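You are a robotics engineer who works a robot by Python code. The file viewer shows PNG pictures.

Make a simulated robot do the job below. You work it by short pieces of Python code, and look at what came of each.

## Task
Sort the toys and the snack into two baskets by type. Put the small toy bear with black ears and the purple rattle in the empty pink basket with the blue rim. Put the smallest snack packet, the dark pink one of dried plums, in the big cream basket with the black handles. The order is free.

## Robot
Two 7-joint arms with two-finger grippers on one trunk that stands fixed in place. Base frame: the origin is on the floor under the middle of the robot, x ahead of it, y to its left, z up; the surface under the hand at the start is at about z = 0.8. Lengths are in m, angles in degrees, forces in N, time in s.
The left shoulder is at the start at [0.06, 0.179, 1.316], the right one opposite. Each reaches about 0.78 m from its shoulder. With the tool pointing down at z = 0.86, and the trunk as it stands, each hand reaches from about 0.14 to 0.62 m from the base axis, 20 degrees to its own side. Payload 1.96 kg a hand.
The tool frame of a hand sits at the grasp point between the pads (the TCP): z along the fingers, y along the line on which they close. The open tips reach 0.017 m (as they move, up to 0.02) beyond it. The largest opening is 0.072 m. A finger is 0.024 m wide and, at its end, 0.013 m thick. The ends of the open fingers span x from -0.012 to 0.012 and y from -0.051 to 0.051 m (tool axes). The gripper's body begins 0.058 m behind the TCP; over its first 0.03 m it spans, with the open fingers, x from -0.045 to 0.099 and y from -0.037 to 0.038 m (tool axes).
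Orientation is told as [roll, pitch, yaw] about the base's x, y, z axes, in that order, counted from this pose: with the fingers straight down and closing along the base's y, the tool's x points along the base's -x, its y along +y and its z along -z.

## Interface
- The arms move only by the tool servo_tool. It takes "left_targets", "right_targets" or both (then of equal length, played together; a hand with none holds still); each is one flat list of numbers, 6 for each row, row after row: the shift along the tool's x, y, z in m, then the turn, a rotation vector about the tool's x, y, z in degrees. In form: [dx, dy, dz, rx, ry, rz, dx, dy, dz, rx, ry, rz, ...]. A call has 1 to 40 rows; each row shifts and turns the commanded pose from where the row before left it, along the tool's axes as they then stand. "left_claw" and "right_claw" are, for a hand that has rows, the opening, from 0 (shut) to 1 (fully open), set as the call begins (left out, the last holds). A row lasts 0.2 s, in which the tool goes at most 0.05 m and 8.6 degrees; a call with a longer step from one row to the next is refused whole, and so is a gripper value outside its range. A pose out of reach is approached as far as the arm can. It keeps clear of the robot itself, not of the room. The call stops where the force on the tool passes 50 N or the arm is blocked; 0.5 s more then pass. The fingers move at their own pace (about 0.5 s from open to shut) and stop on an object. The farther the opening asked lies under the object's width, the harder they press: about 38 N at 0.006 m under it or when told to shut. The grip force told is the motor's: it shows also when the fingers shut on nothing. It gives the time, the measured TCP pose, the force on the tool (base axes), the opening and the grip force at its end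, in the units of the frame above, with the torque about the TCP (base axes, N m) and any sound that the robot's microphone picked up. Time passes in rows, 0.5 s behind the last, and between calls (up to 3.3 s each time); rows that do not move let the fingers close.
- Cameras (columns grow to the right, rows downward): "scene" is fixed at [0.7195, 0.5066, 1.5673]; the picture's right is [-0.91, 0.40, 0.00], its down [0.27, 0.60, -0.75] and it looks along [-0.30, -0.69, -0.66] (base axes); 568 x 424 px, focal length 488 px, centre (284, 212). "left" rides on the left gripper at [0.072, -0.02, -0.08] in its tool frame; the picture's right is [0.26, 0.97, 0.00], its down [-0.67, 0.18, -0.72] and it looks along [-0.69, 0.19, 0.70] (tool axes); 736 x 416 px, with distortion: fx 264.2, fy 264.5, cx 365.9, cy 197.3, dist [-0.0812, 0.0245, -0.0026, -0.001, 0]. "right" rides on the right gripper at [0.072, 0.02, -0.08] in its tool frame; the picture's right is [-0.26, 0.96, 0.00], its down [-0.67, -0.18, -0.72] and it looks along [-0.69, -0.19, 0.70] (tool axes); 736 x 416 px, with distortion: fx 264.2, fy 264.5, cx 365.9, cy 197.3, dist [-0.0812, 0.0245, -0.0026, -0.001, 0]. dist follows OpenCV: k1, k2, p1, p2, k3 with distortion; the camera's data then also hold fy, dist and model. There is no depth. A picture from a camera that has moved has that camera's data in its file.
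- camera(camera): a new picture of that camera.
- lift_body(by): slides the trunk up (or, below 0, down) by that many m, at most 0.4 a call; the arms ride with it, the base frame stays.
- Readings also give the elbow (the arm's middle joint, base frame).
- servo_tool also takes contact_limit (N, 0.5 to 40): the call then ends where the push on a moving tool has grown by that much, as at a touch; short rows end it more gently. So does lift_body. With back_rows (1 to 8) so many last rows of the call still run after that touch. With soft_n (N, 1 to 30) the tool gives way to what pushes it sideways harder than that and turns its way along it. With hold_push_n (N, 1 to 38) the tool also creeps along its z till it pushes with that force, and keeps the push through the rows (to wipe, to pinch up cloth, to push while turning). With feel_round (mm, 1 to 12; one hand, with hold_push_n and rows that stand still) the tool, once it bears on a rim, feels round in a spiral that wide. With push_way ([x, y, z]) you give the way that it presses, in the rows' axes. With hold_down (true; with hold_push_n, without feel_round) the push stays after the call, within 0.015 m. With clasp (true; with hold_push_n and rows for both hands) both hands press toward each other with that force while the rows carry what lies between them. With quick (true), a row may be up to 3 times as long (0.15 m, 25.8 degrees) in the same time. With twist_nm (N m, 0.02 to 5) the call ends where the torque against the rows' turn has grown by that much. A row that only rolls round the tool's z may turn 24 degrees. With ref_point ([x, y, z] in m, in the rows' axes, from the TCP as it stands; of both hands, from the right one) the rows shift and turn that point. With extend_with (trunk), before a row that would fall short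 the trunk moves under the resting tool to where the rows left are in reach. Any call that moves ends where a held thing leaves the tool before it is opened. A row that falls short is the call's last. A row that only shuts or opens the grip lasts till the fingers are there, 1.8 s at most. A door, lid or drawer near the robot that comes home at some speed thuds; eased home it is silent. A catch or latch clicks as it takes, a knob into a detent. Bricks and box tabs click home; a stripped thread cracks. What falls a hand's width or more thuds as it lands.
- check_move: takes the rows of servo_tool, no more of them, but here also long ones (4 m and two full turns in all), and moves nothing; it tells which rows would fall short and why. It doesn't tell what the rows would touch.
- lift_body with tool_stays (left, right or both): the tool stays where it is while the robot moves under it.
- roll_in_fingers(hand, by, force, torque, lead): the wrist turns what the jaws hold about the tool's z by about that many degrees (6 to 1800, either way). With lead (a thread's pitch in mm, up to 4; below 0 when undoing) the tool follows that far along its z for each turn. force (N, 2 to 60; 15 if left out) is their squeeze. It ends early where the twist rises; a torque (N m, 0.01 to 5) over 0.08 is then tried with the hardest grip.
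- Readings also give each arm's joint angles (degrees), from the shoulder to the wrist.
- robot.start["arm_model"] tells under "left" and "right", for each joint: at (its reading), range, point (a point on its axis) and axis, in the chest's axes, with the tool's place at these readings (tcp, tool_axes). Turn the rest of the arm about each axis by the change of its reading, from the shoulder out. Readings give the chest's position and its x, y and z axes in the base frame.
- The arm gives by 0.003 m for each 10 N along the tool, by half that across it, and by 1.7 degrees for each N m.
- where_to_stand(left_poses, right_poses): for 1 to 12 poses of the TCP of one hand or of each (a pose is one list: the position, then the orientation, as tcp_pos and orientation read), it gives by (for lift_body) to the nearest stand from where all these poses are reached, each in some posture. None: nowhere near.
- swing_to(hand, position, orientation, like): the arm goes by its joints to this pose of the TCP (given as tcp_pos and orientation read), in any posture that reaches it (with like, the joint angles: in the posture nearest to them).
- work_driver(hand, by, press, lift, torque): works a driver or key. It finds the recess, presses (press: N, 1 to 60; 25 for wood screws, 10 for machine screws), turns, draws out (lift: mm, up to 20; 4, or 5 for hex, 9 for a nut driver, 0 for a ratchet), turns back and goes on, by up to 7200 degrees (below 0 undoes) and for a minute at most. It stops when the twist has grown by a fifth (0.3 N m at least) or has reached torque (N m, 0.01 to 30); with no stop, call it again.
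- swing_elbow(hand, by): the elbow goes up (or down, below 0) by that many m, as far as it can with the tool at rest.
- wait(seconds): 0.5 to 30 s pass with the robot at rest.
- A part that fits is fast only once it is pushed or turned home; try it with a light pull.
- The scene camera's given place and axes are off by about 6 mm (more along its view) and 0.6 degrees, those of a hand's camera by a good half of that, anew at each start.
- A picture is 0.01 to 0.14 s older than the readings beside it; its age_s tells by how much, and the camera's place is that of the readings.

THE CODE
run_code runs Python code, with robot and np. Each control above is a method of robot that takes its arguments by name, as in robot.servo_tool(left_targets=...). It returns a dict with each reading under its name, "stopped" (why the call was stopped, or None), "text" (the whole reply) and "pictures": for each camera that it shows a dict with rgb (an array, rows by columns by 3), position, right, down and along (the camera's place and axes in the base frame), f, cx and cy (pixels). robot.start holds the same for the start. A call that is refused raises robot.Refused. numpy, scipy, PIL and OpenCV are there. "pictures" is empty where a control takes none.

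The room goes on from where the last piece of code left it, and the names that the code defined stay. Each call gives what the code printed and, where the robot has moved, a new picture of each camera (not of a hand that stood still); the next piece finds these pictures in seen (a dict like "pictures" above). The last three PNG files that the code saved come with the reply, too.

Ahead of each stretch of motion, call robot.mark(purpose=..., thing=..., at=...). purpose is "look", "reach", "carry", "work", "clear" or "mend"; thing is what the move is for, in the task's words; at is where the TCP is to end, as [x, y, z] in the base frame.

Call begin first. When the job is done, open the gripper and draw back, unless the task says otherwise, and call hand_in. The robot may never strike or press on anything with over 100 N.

Request:
begin()

```text
The code runs in /workdir/runs/start0.
clock: 0.0
left_tcp_pos: [0.337, 0.0465, 1.2392]
left_orientation: [0.0, 0.1, 0.0]
left_contact_force: [0.9, 0.2, 0.0]
left_moment: [-0.03, 0.02, 0.0]
left_width: 0.0719
left_gripper_force: 0.0
left_joint angles: [-20.5, -0.2, 5.0, 126.7, 0.0, 53.5, 25.4]
left_elbow: [0.0918, 0.1664, 1.5887]
right_tcp_pos: [0.401, -0.3088, 1.2125]
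right_orientation: [0.1, 0.1, 0.1]
right_contact_force: [-0.2, -0.1, 0.2]
right_moment: [-0.02, -0.03, 0.0]
right_width: 0.0719
right_gripper_force: 0.0
right_joint angles: [23.5, 13.8, 3.1, 114.9, -1.0, 51.3, -19.8]
right_elbow: [0.1508, -0.2154, 1.5695]
trunk travel left (down, up): [-0.861, 0.129]
chest position: [0.0014, -0.0005, 1.3163]
chest axes: [[1.0, -0.0002, -0.0012], [0.0002, 1.0, 0.0006], [0.0012, -0.0006, 1.0]]
at 0 s; pictures: scene, right, left
```

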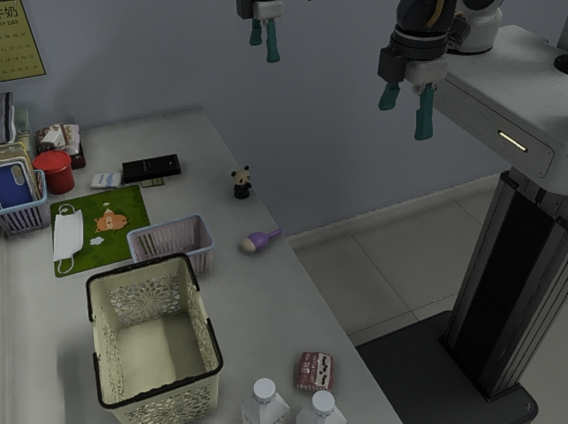

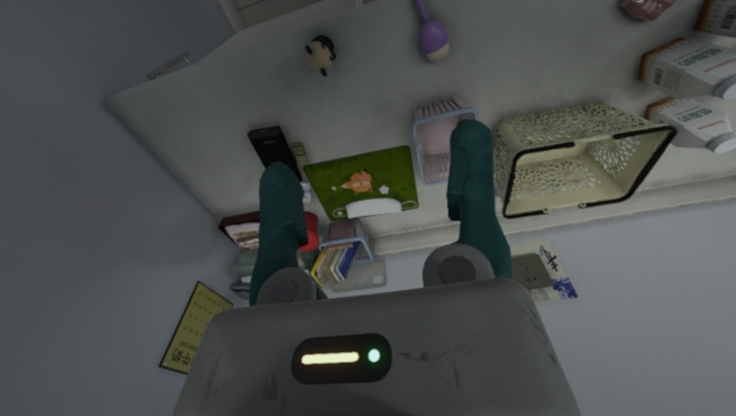

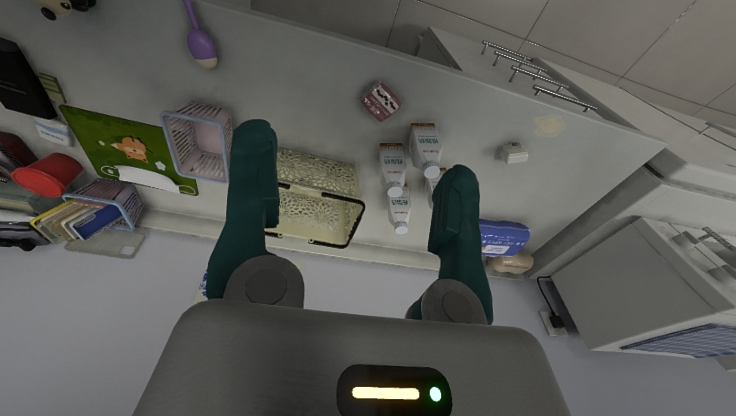

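```python
import numpy as np, cv2
from PIL import Image
S=robot.start
print(S.keys())
P=S['pictures']
for k,v in P.items():
    print(k,{a:(b if a!='rgb' else b.shape) for a,b in v.items()})
def save(pic,name,box=None,s=2):
    im=pic['rgb'] if isinstance(pic,dict) else pic
    if box: im=im[box[1]:box[3],box[0]:box[2]]
    im=cv2.resize(np.asarray(im,dtype=np.uint8),None,fx=s,fy=s,interpolation=cv2.INTER_CUBIC)
    Image.fromarray(im).save(name)
save(P['scene'],'a.png',s=3)
save(P['left'],'b.png',s=2.5)
save(P['right'],'c.png',s=2.5)
print(S['arm_model'])
```

```text
dict_keys(['stopped', 'text', 'clock', 'left_tcp_pos', 'left_orientation', 'left_contact_force', 'left_moment', 'left_width', 'left_gripper_force', 'left_joint angles', 'left_elbow', 'right_tcp_pos', 'right_orientation', 'right_contact_force', 'right_moment', 'right_width', 'right_gripper_force', 'right_joint angles', 'right_elbow', 'trunk travel left (down, up)', 'chest position', 'chest axes', 'pictures', 'arm_model'])
scene {'position': array([0.7195, 0.5066, 1.5673]), 'right': array([-0.9146,  0.4044,  0.    ]), 'down': array([ 0.2672,  0.6044, -0.7505]), 'along': array([-0.3035, -0.6864, -0.6609]), 'f': 488.5, 'cx': 284.0, 'cy': 212.0, 'age_s': 0.12, 'rgb': (424, 568, 3)}
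right {'position': array([ 0.3301, -0.2875,  1.2937]), 'right': array([ 2.632e-01,  9.648e-01, -4.000e-04]), 'down': array([ 0.6751, -0.1838,  0.7145]), 'along': array([ 0.6892, -0.1883, -0.6996]), 'f': 264.2, 'cx': 365.9, 'cy': 197.3, 'fy': 264.5, 'dist': array([-0.0812,  0.0245, -0.0026, -0.001 ,  0.    ]), 'model': 'radial', 'age_s': 0.138, 'rgb': (416, 736, 3)}
left {'position': array([0.2655, 0.0279, 1.319 ]), 'right': array([-0.2608,  0.9654,  0.0015]), 'down': array([0.6761, 0.1815, 0.7141]), 'along': array([ 0.6891,  0.1872, -0.7   ]), 'f': 264.2, 'cx': 365.9, 'cy': 197.3, 'fy': 264.5, 'dist': array([-0.0812,  0.0245, -0.0026, -0.001 ,  0.    ]), 'model': 'radial', 'age_s': 0.132, 'rgb': (416, 736, 3)}
{'left': {'at': [-20.48, -0.22, 4.95, 126.74, 0.01, 53.47, 25.41], 'range': [[-129.0, 129.0], [-18.0, 155.0], [-147.0, 147.0], [2.0, 147.0], [-164.0, 164.0], [-115.0, 55.0], [-172.0, 172.0]], 'point': [[0.0585, 0.1793, -0.0997], [0.0584, 0.1794, 0.0003], [0.058, 0.1795, 0.0813], [0.0883, 0.1651, 0.2705], [0.1797, 0.1217, 0.2388], [0.3343, 0.0481, 0.1123], [0.3344, 0.0481, 0.0423]], 'axis': [[-0.0012, 0.0006, 1.0], [0.3499, 0.9368, -0.0002], [0.0048, -0.002, -1.0], [0.4295, 0.9031, 0.0003], [-0.7266, 0.3453, 0.594], [0.4293, 0.9031, 0.0001], [-0.0015, 0.0006, 1.0]], 'slides': [False, False, False, False, False, False, False], 'tcp': [0.3346, 0.048, -0.0757], 'tool_axes': [[-1.0, 0.0002, -0.0015], [0.0002, 1.0, -0.0006], [0.0015, -0.0006, -1.0]]}, 'right': {'at': [23.48, 13.8, 3.09, 114.89, -0.98, 51.32, -19.85], 'range': [[-129.0, 129.0], [-18.0, 155.0], [-147.0, 147.0], [2.0, 147.0], [-164.0, 164.0], [-115.0, 55.0], [-172.0, 172.0]], 'point': [[0.0585, -0.1778, -0.0994], [0.0584, -0.1777, 0.0006], [0.0761, -0.1854, 0.0792], [0.1487, -0.2149, 0.2546], [0.2424, -0.2494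, 0.2191], [0.3989, -0.306, 0.0863], [0.3989, -0.3061, 0.0163]], 'axis': [[0.0012, -0.0006, -1.0], [0.3984, 0.9172, -0.0001], [0.2177, -0.0944, 0.9714], [0.3497, 0.9368, 0.0127], [0.735, -0.2659, -0.6237], [0.3398, 0.9405, -0.0006], [0.0012, -0.0011, -1.0]], 'slides': [False, False, False, False, False, False, False], 'tcp': [0.3991, -0.3062, -0.1017], 'tool_axes': [[-1.0, 0.0002, -0.0012], [0.0002, 1.0, -0.0011], [0.0012, -0.0011, -1.0]]}}
at 0 s; pictures: a.png, b.png, c.png
```

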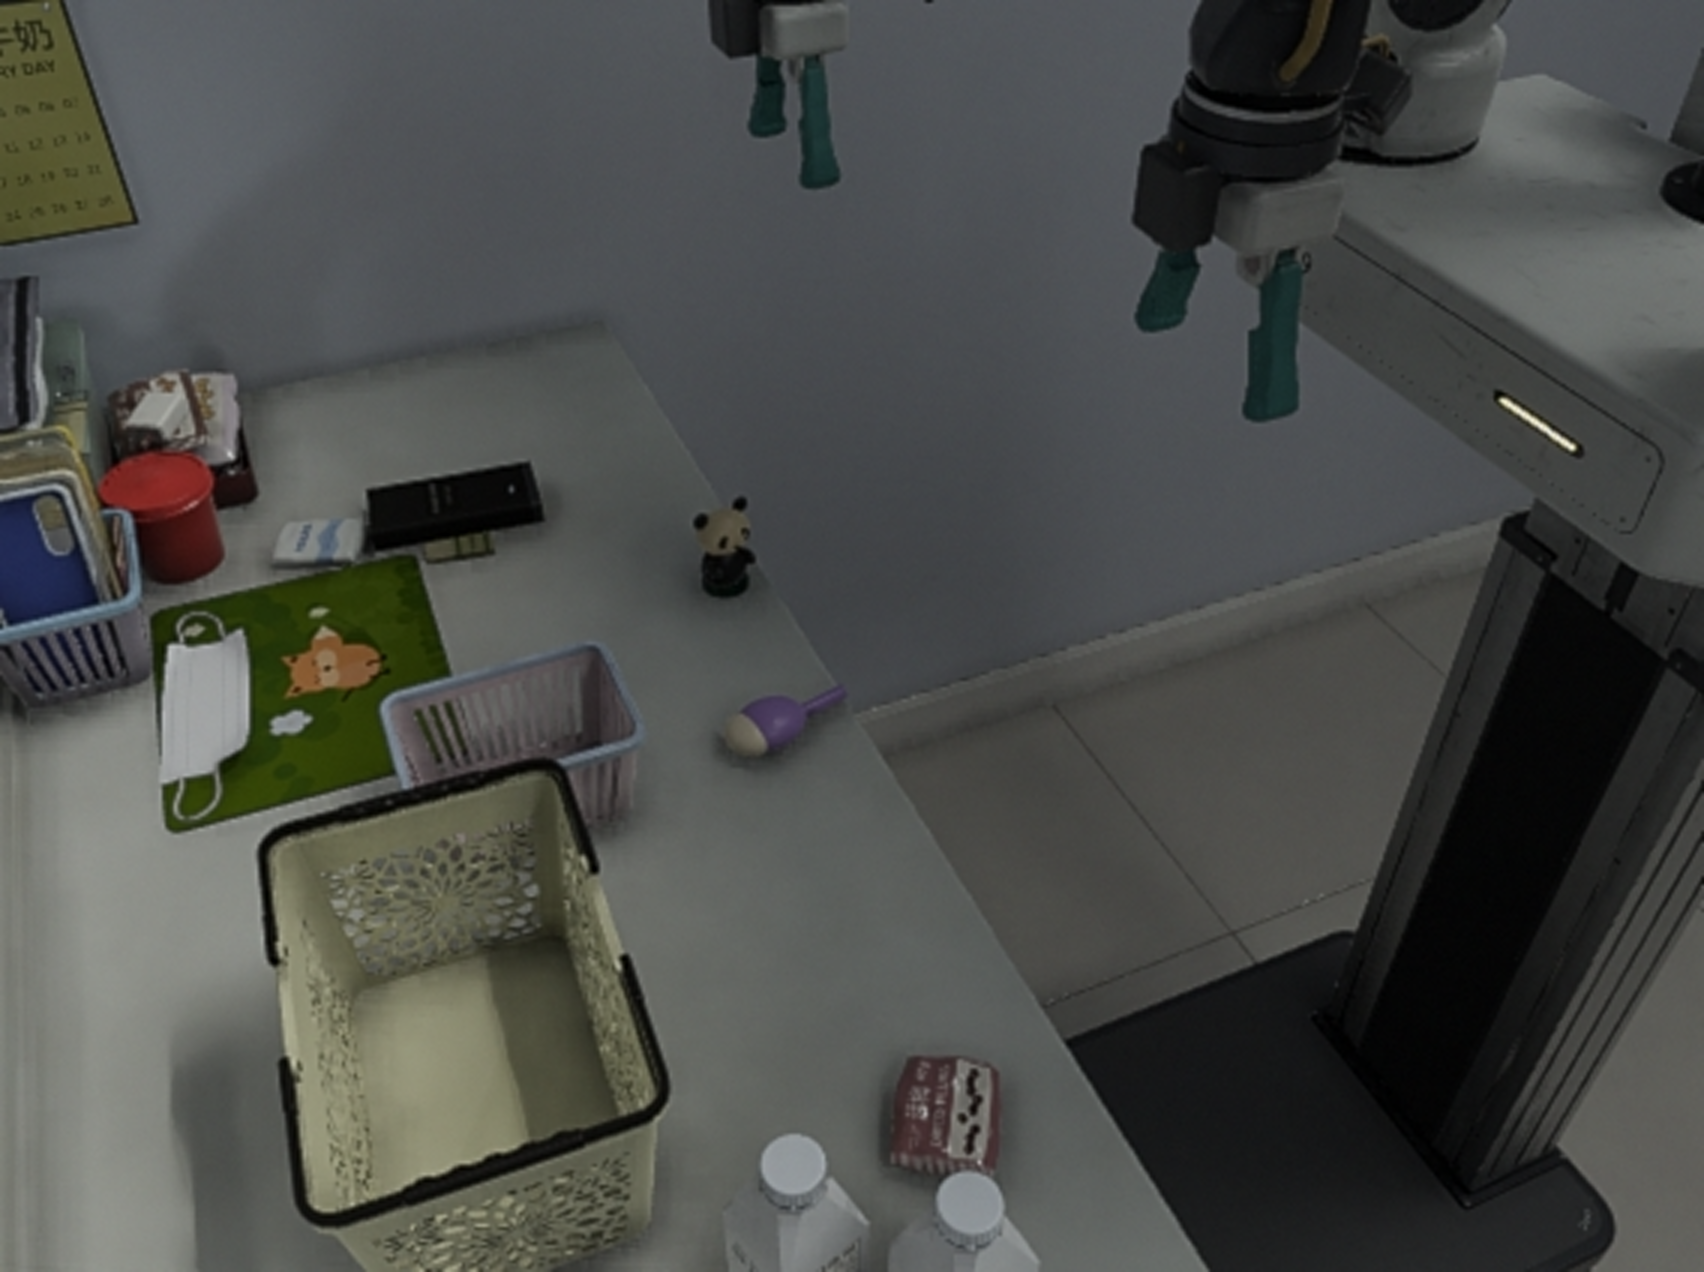

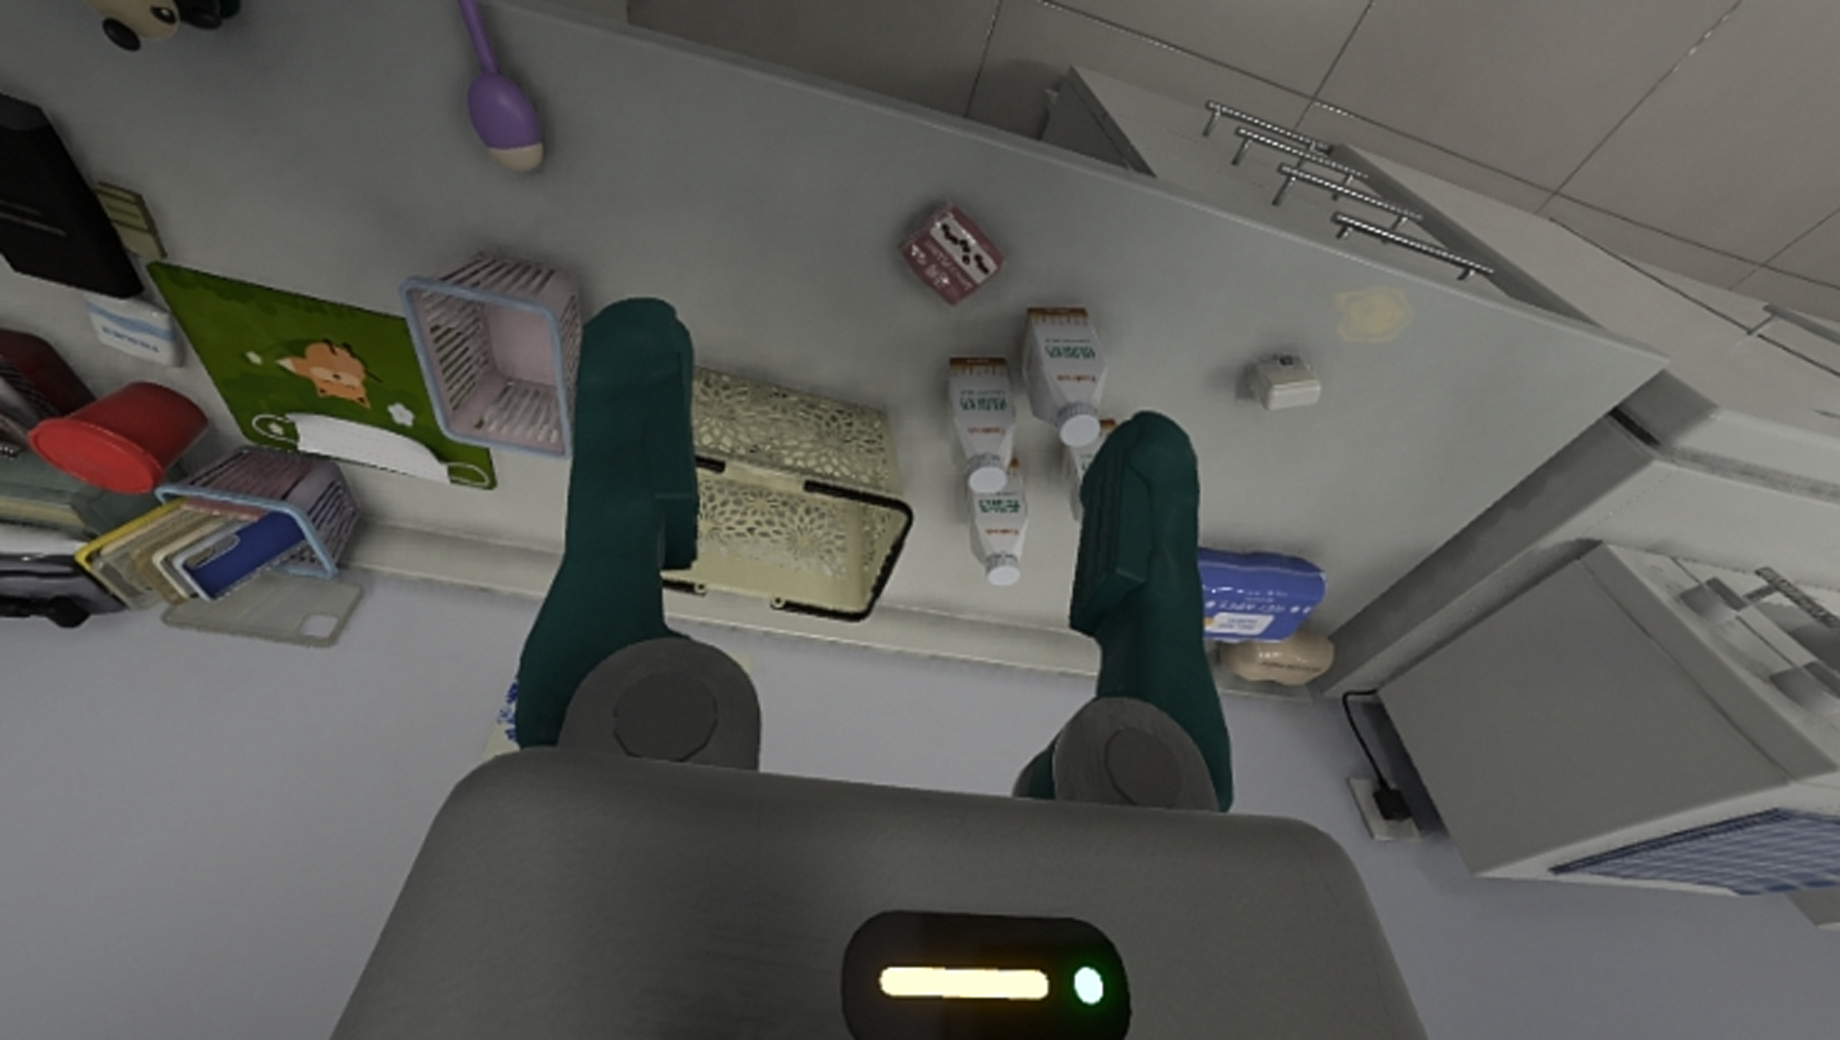

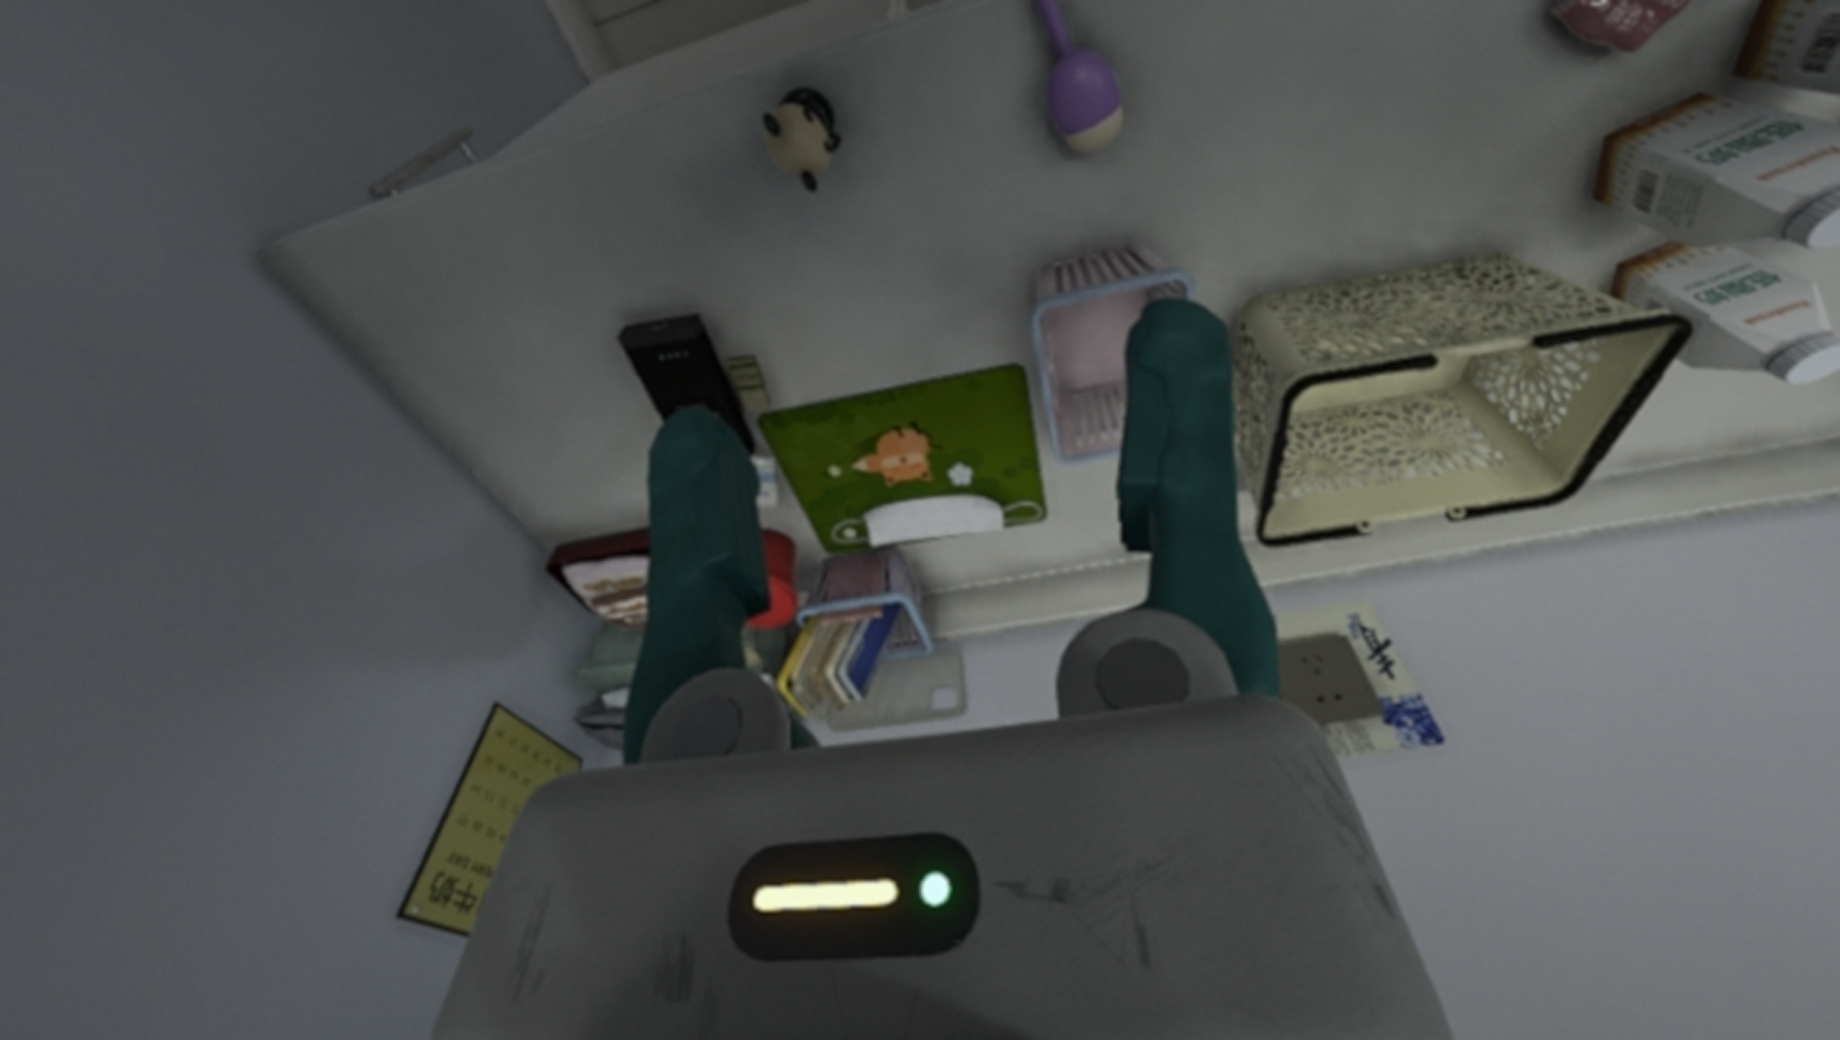

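```python
from PIL import ImageDraw
def ray(p,u,v):
    fy=p.get('fy',p['f'])
    if 'dist' in p:
        K=np.array([[p['f'],0,p['cx']],[0,fy,p['cy']],[0,0,1]])
        x,y=cv2.undistortPointsIter(np.array([[[u,v]]],dtype=np.float64),K,np.array(p['dist']),None,None,(cv2.TERM_CRITERIA_COUNT|cv2.TERM_CRITERIA_EPS,100,1e-9))[0,0]
    else:
        x,y=(u-p['cx'])/p['f'],(v-p['cy'])/fy
    d=x*np.array(p['right'])+y*np.array(p['down'])+np.array(p['along'])
    return np.array(p['position']),d/np.linalg.norm(d)
def onz(p,u,v,z):
    o,d=ray(p,u,v); return o+d*(z-o[2])/d[2]
def proj(p,X):
    X=np.atleast_2d(X)-np.array(p['position'])
    c=np.stack([X@p['right'],X@p['down'],X@p['along']],1)
    fy=p.get('fy',p['f'])
    K=np.array([[p['f'],0,p['cx']],[0,fy,p['cy']],[0,0,1]])
    r,_=cv2.projectPoints(c.astype(float),np.zeros(3),np.zeros(3),K,np.array(p.get('dist',np.zeros(5)),dtype=float))
    return r[:,0]
def tri(*obs):
    A=np.zeros((3,3));b=np.zeros(3);R=[]
    for p,u,v in obs:
        o,d=ray(p,u,v);M=np.eye(3)-np.outer(d,d);A+=M;b+=M@o;R.append((o,M))
    X=np.linalg.solve(A,b)
    return X.round(4),[round(float(np.linalg.norm(M@(X-o))),4) for o,M in R]
def zoom(p,box,s=8,name=None,step=10,gain=1.0,pts=None):
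    im=np.asarray(p['rgb'])[box[1]:box[3],box[0]:box[2]].astype(float)
    im=(255*np.clip(im/255*gain,0,1)**0.8).astype(np.uint8)
    im=cv2.resize(im,None,fx=s,fy=s,interpolation=cv2.INTER_CUBIC)
    I=Image.fromarray(im);D=ImageDraw.Draw(I)
    for u in range((box[0]+step-1)//step*step,box[2],step):
        x=(u-box[0]+.5)*s;D.line([x,0,x,8],fill='yellow');D.text((x+2,8),str(u),fill='yellow')
        for v in range((box[1]+step-1)//step*step,box[3],step):
            y=(v-box[1]+.5)*s;D.ellipse([x-1,y-1,x+1,y+1],fill='yellow')
    for v in range((box[1]+step-1)//step*step,box[3],step):
        y=(v-box[1]+.5)*s;D.line([0,y,8,y],fill='yellow');D.text((10,y-4),str(v),fill='yellow')
    if pts is not None:
        for u,v in proj(p,pts):
            x=(u-box[0]+.5)*s;y=(v-box[1]+.5)*s;D.ellipse([x-2,y-2,x+2,y+2],fill='red')
    if name:I.save(name)
    return I
def cat(ims,name):
    W=sum(i.width for i in ims);H=max(i.height for i in ims)
    O=Image.new('RGB',(W,H));x=0
    for i in ims:O.paste(i,(x,0));x+=i.width
    O.save(name)
sc,L0,R0=P['scene'],P['left'],P['right']
cat([zoom(sc,(215,155,295,265),8,gain=1.4),zoom(R0,(295,0,465,90),7,gain=1.4)],'a.png')
cat([zoom(sc,(280,340,350,410),12,gain=1.4),zoom(L0,(345,65,415,135),12,gain=1.4)],'b.png')
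cat([zoom(sc,(115,200,225,290),7,gain=1.3),zoom(L0,(150,0,250,195),5,gain=1.3),zoom(R0,(400,85,490,195),7,gain=1.3)],'c.png')
```

```text
at 0 s; pictures: a.png, b.png, c.png
```

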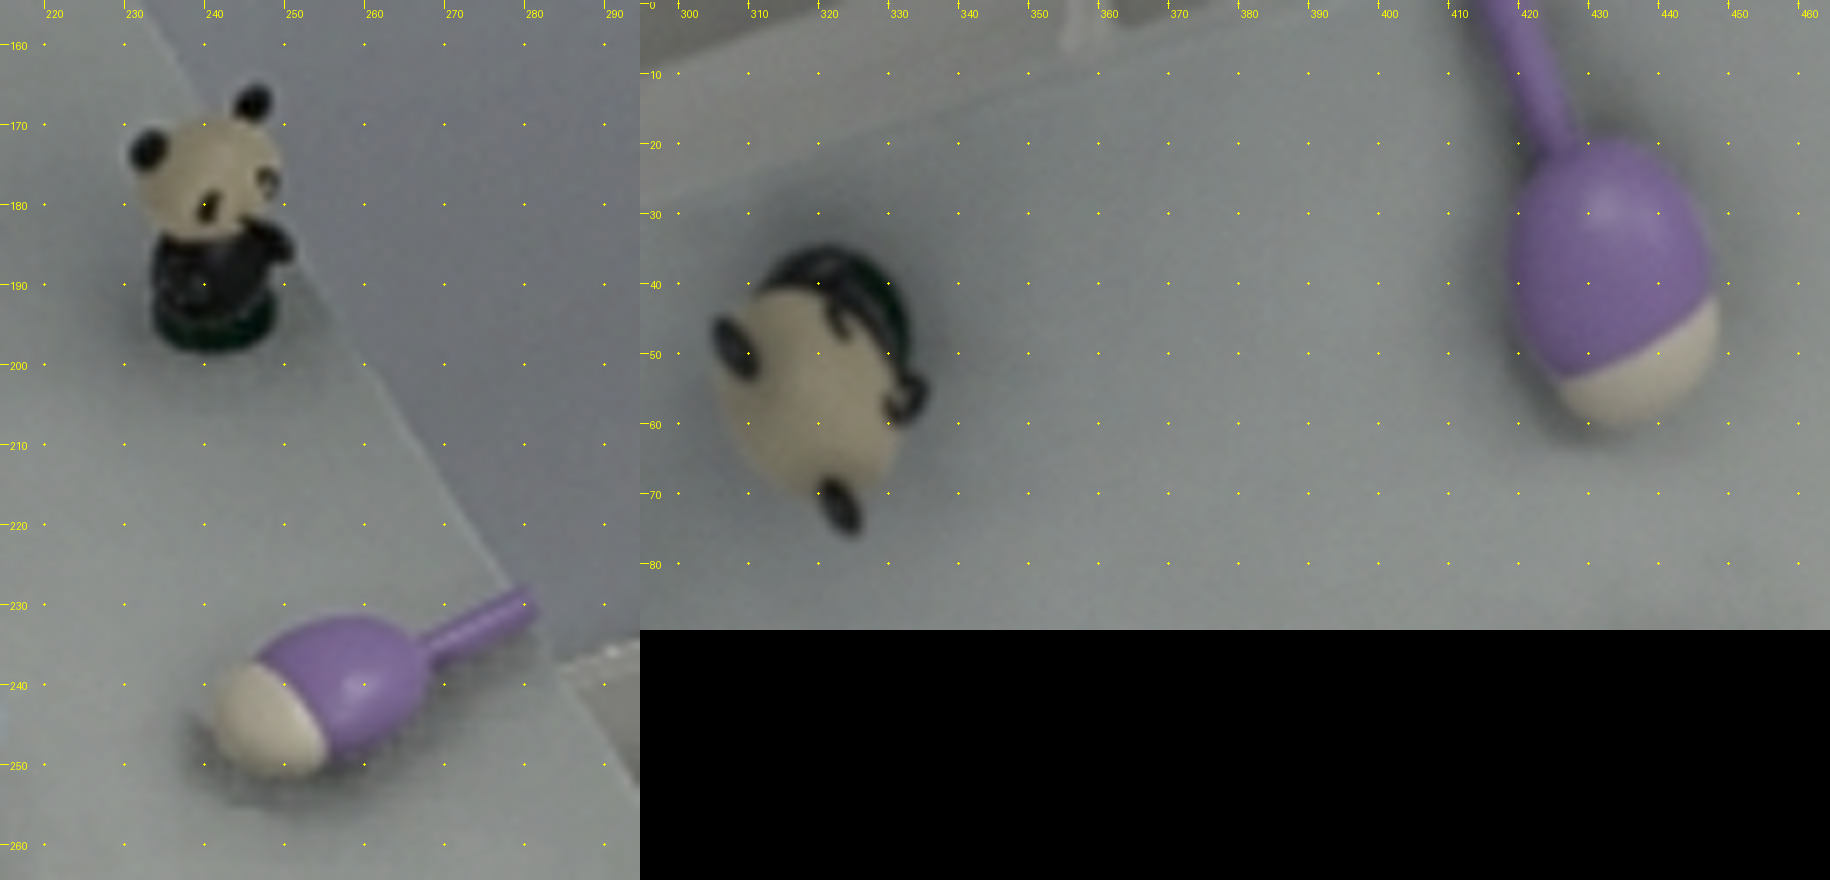

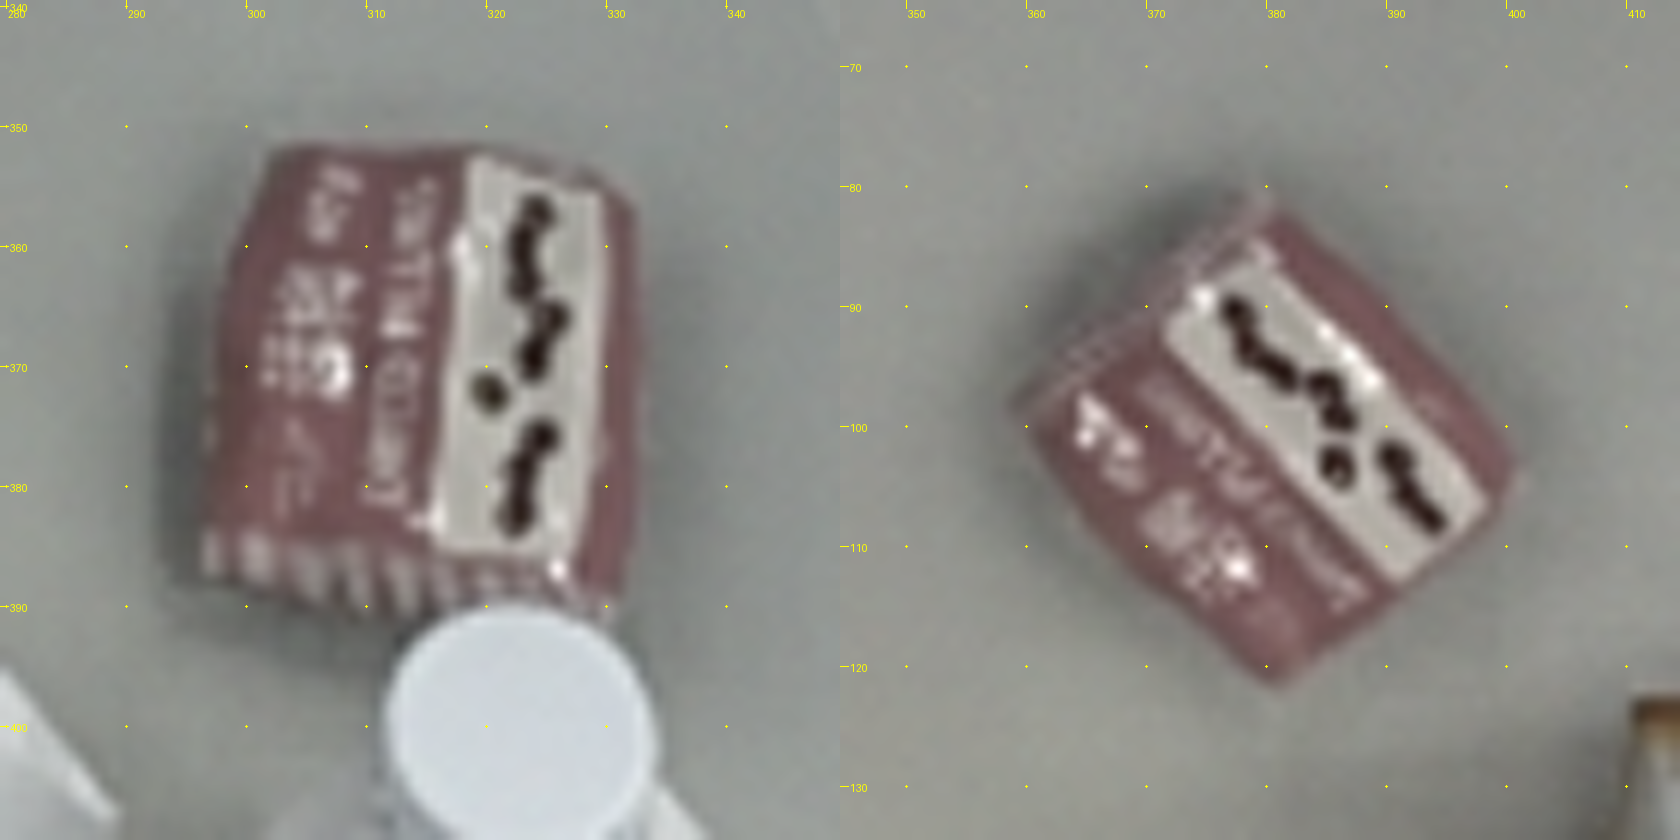

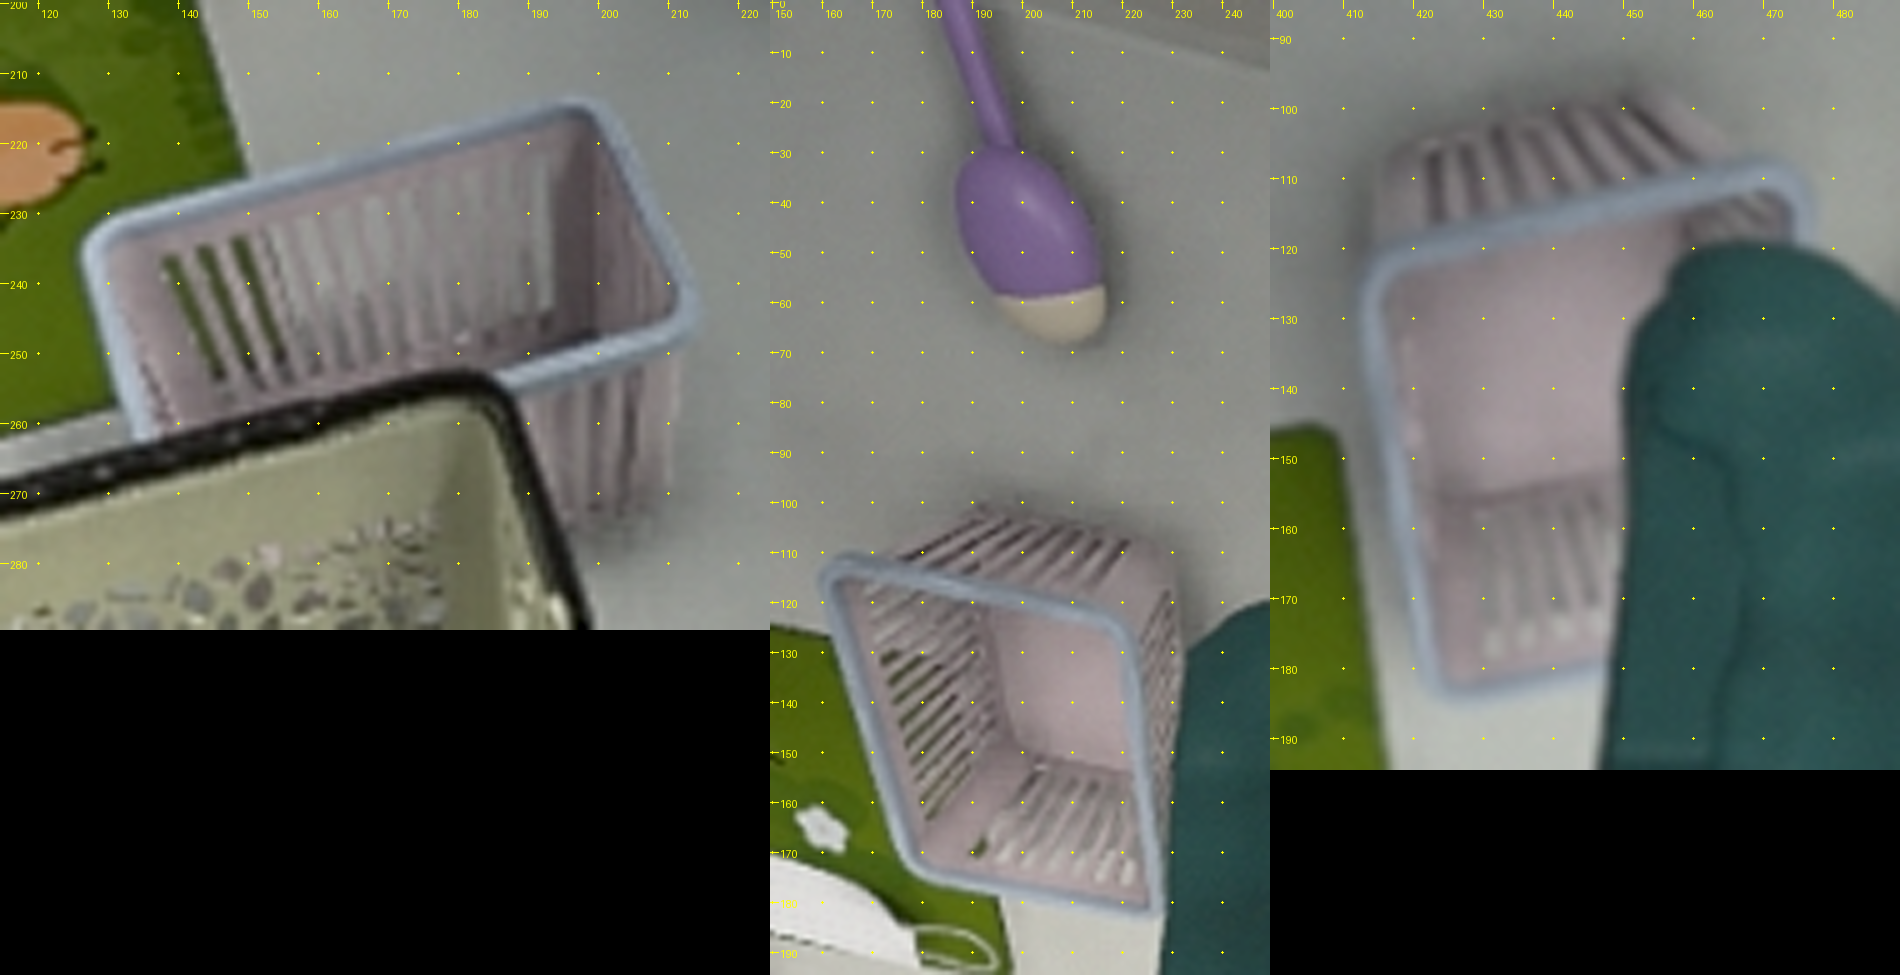

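```python
print('ear A',tri((sc,246,167.3),(R0,308.2,49.3)))
print('ear B',tri((sc,233,173.2),(R0,323,72),(L0,48.5,13.5)))
print('rattle egg c',tri((sc,254.7,241.5),(R0,433.5,39.8),(L0,201.5,48)))
print('rattle neck',tri((sc,267.5,236.5),(R0,426,21),(L0,195.8,29.5)))
print('plum dot',tri((sc,320.2,372.2),(L0,385.8,103.4)))
print('plum 1',tri((sc,324.2,357.2),(L0,377.3,90.3)))
print('plum n',tri((sc,322.2,382.7),(L0,393.7,107.7)))
print('pink corner near right',tri((sc,198.5,214.8),(L0,161.8,112.5),(R0,415.5,122)))
print('pink corner near left',tri((sc,212,244.5),(L0,220.5,124),(R0,474,110.5)))
print('pink corner far right',tri((sc,128,233),(L0,178,173.5),(R0,423.5,183)))
cat([zoom(sc,(40,170,170,290),7,gain=1.3),zoom(L0,(50,95,210,205),6,gain=1.3)],'a.png')
cat([zoom(R0,(295,135,430,230),6,gain=1.3),zoom(R0,(480,90,690,230),5,gain=1.3)],'b.png')
cat([zoom(sc,(75,240,235,424),5,gain=1.3),zoom(L0,(260,110,470,260),5,gain=1.3)],'c.png')
```

```text
ear A (array([ 0.4206, -0.3991,  0.8749]), [0.002, 0.002])
ear B (array([ 0.4562, -0.3911,  0.8766]), [0.0036, 0.0021, 0.0034])
rattle egg c (array([ 0.4728, -0.2135,  0.8169]), [0.0029, 0.0024, 0.0034])
rattle neck (array([ 0.4428, -0.2201,  0.8148]), [0.0051, 0.0027, 0.003])
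plum dot (array([0.487 , 0.13  , 0.8228]), [0.0006, 0.0006])
plum 1 (array([0.4669, 0.1063, 0.8206]), [0.0005, 0.0005])
plum n (array([0.4922, 0.1482, 0.8218]), [0.0003, 0.0003])
pink corner near right (array([ 0.5742, -0.2675,  0.8879]), [0.0028, 0.0035, 0.0013])
pink corner near left (array([ 0.5756, -0.1681,  0.8878]), [0.0004, 0.0019, 0.0022])
pink corner far right (array([ 0.7199, -0.27  ,  0.8897]), [0.0032, 0.0042, 0.0011])
at 0 s; pictures: a.png, b.png, c.png
```

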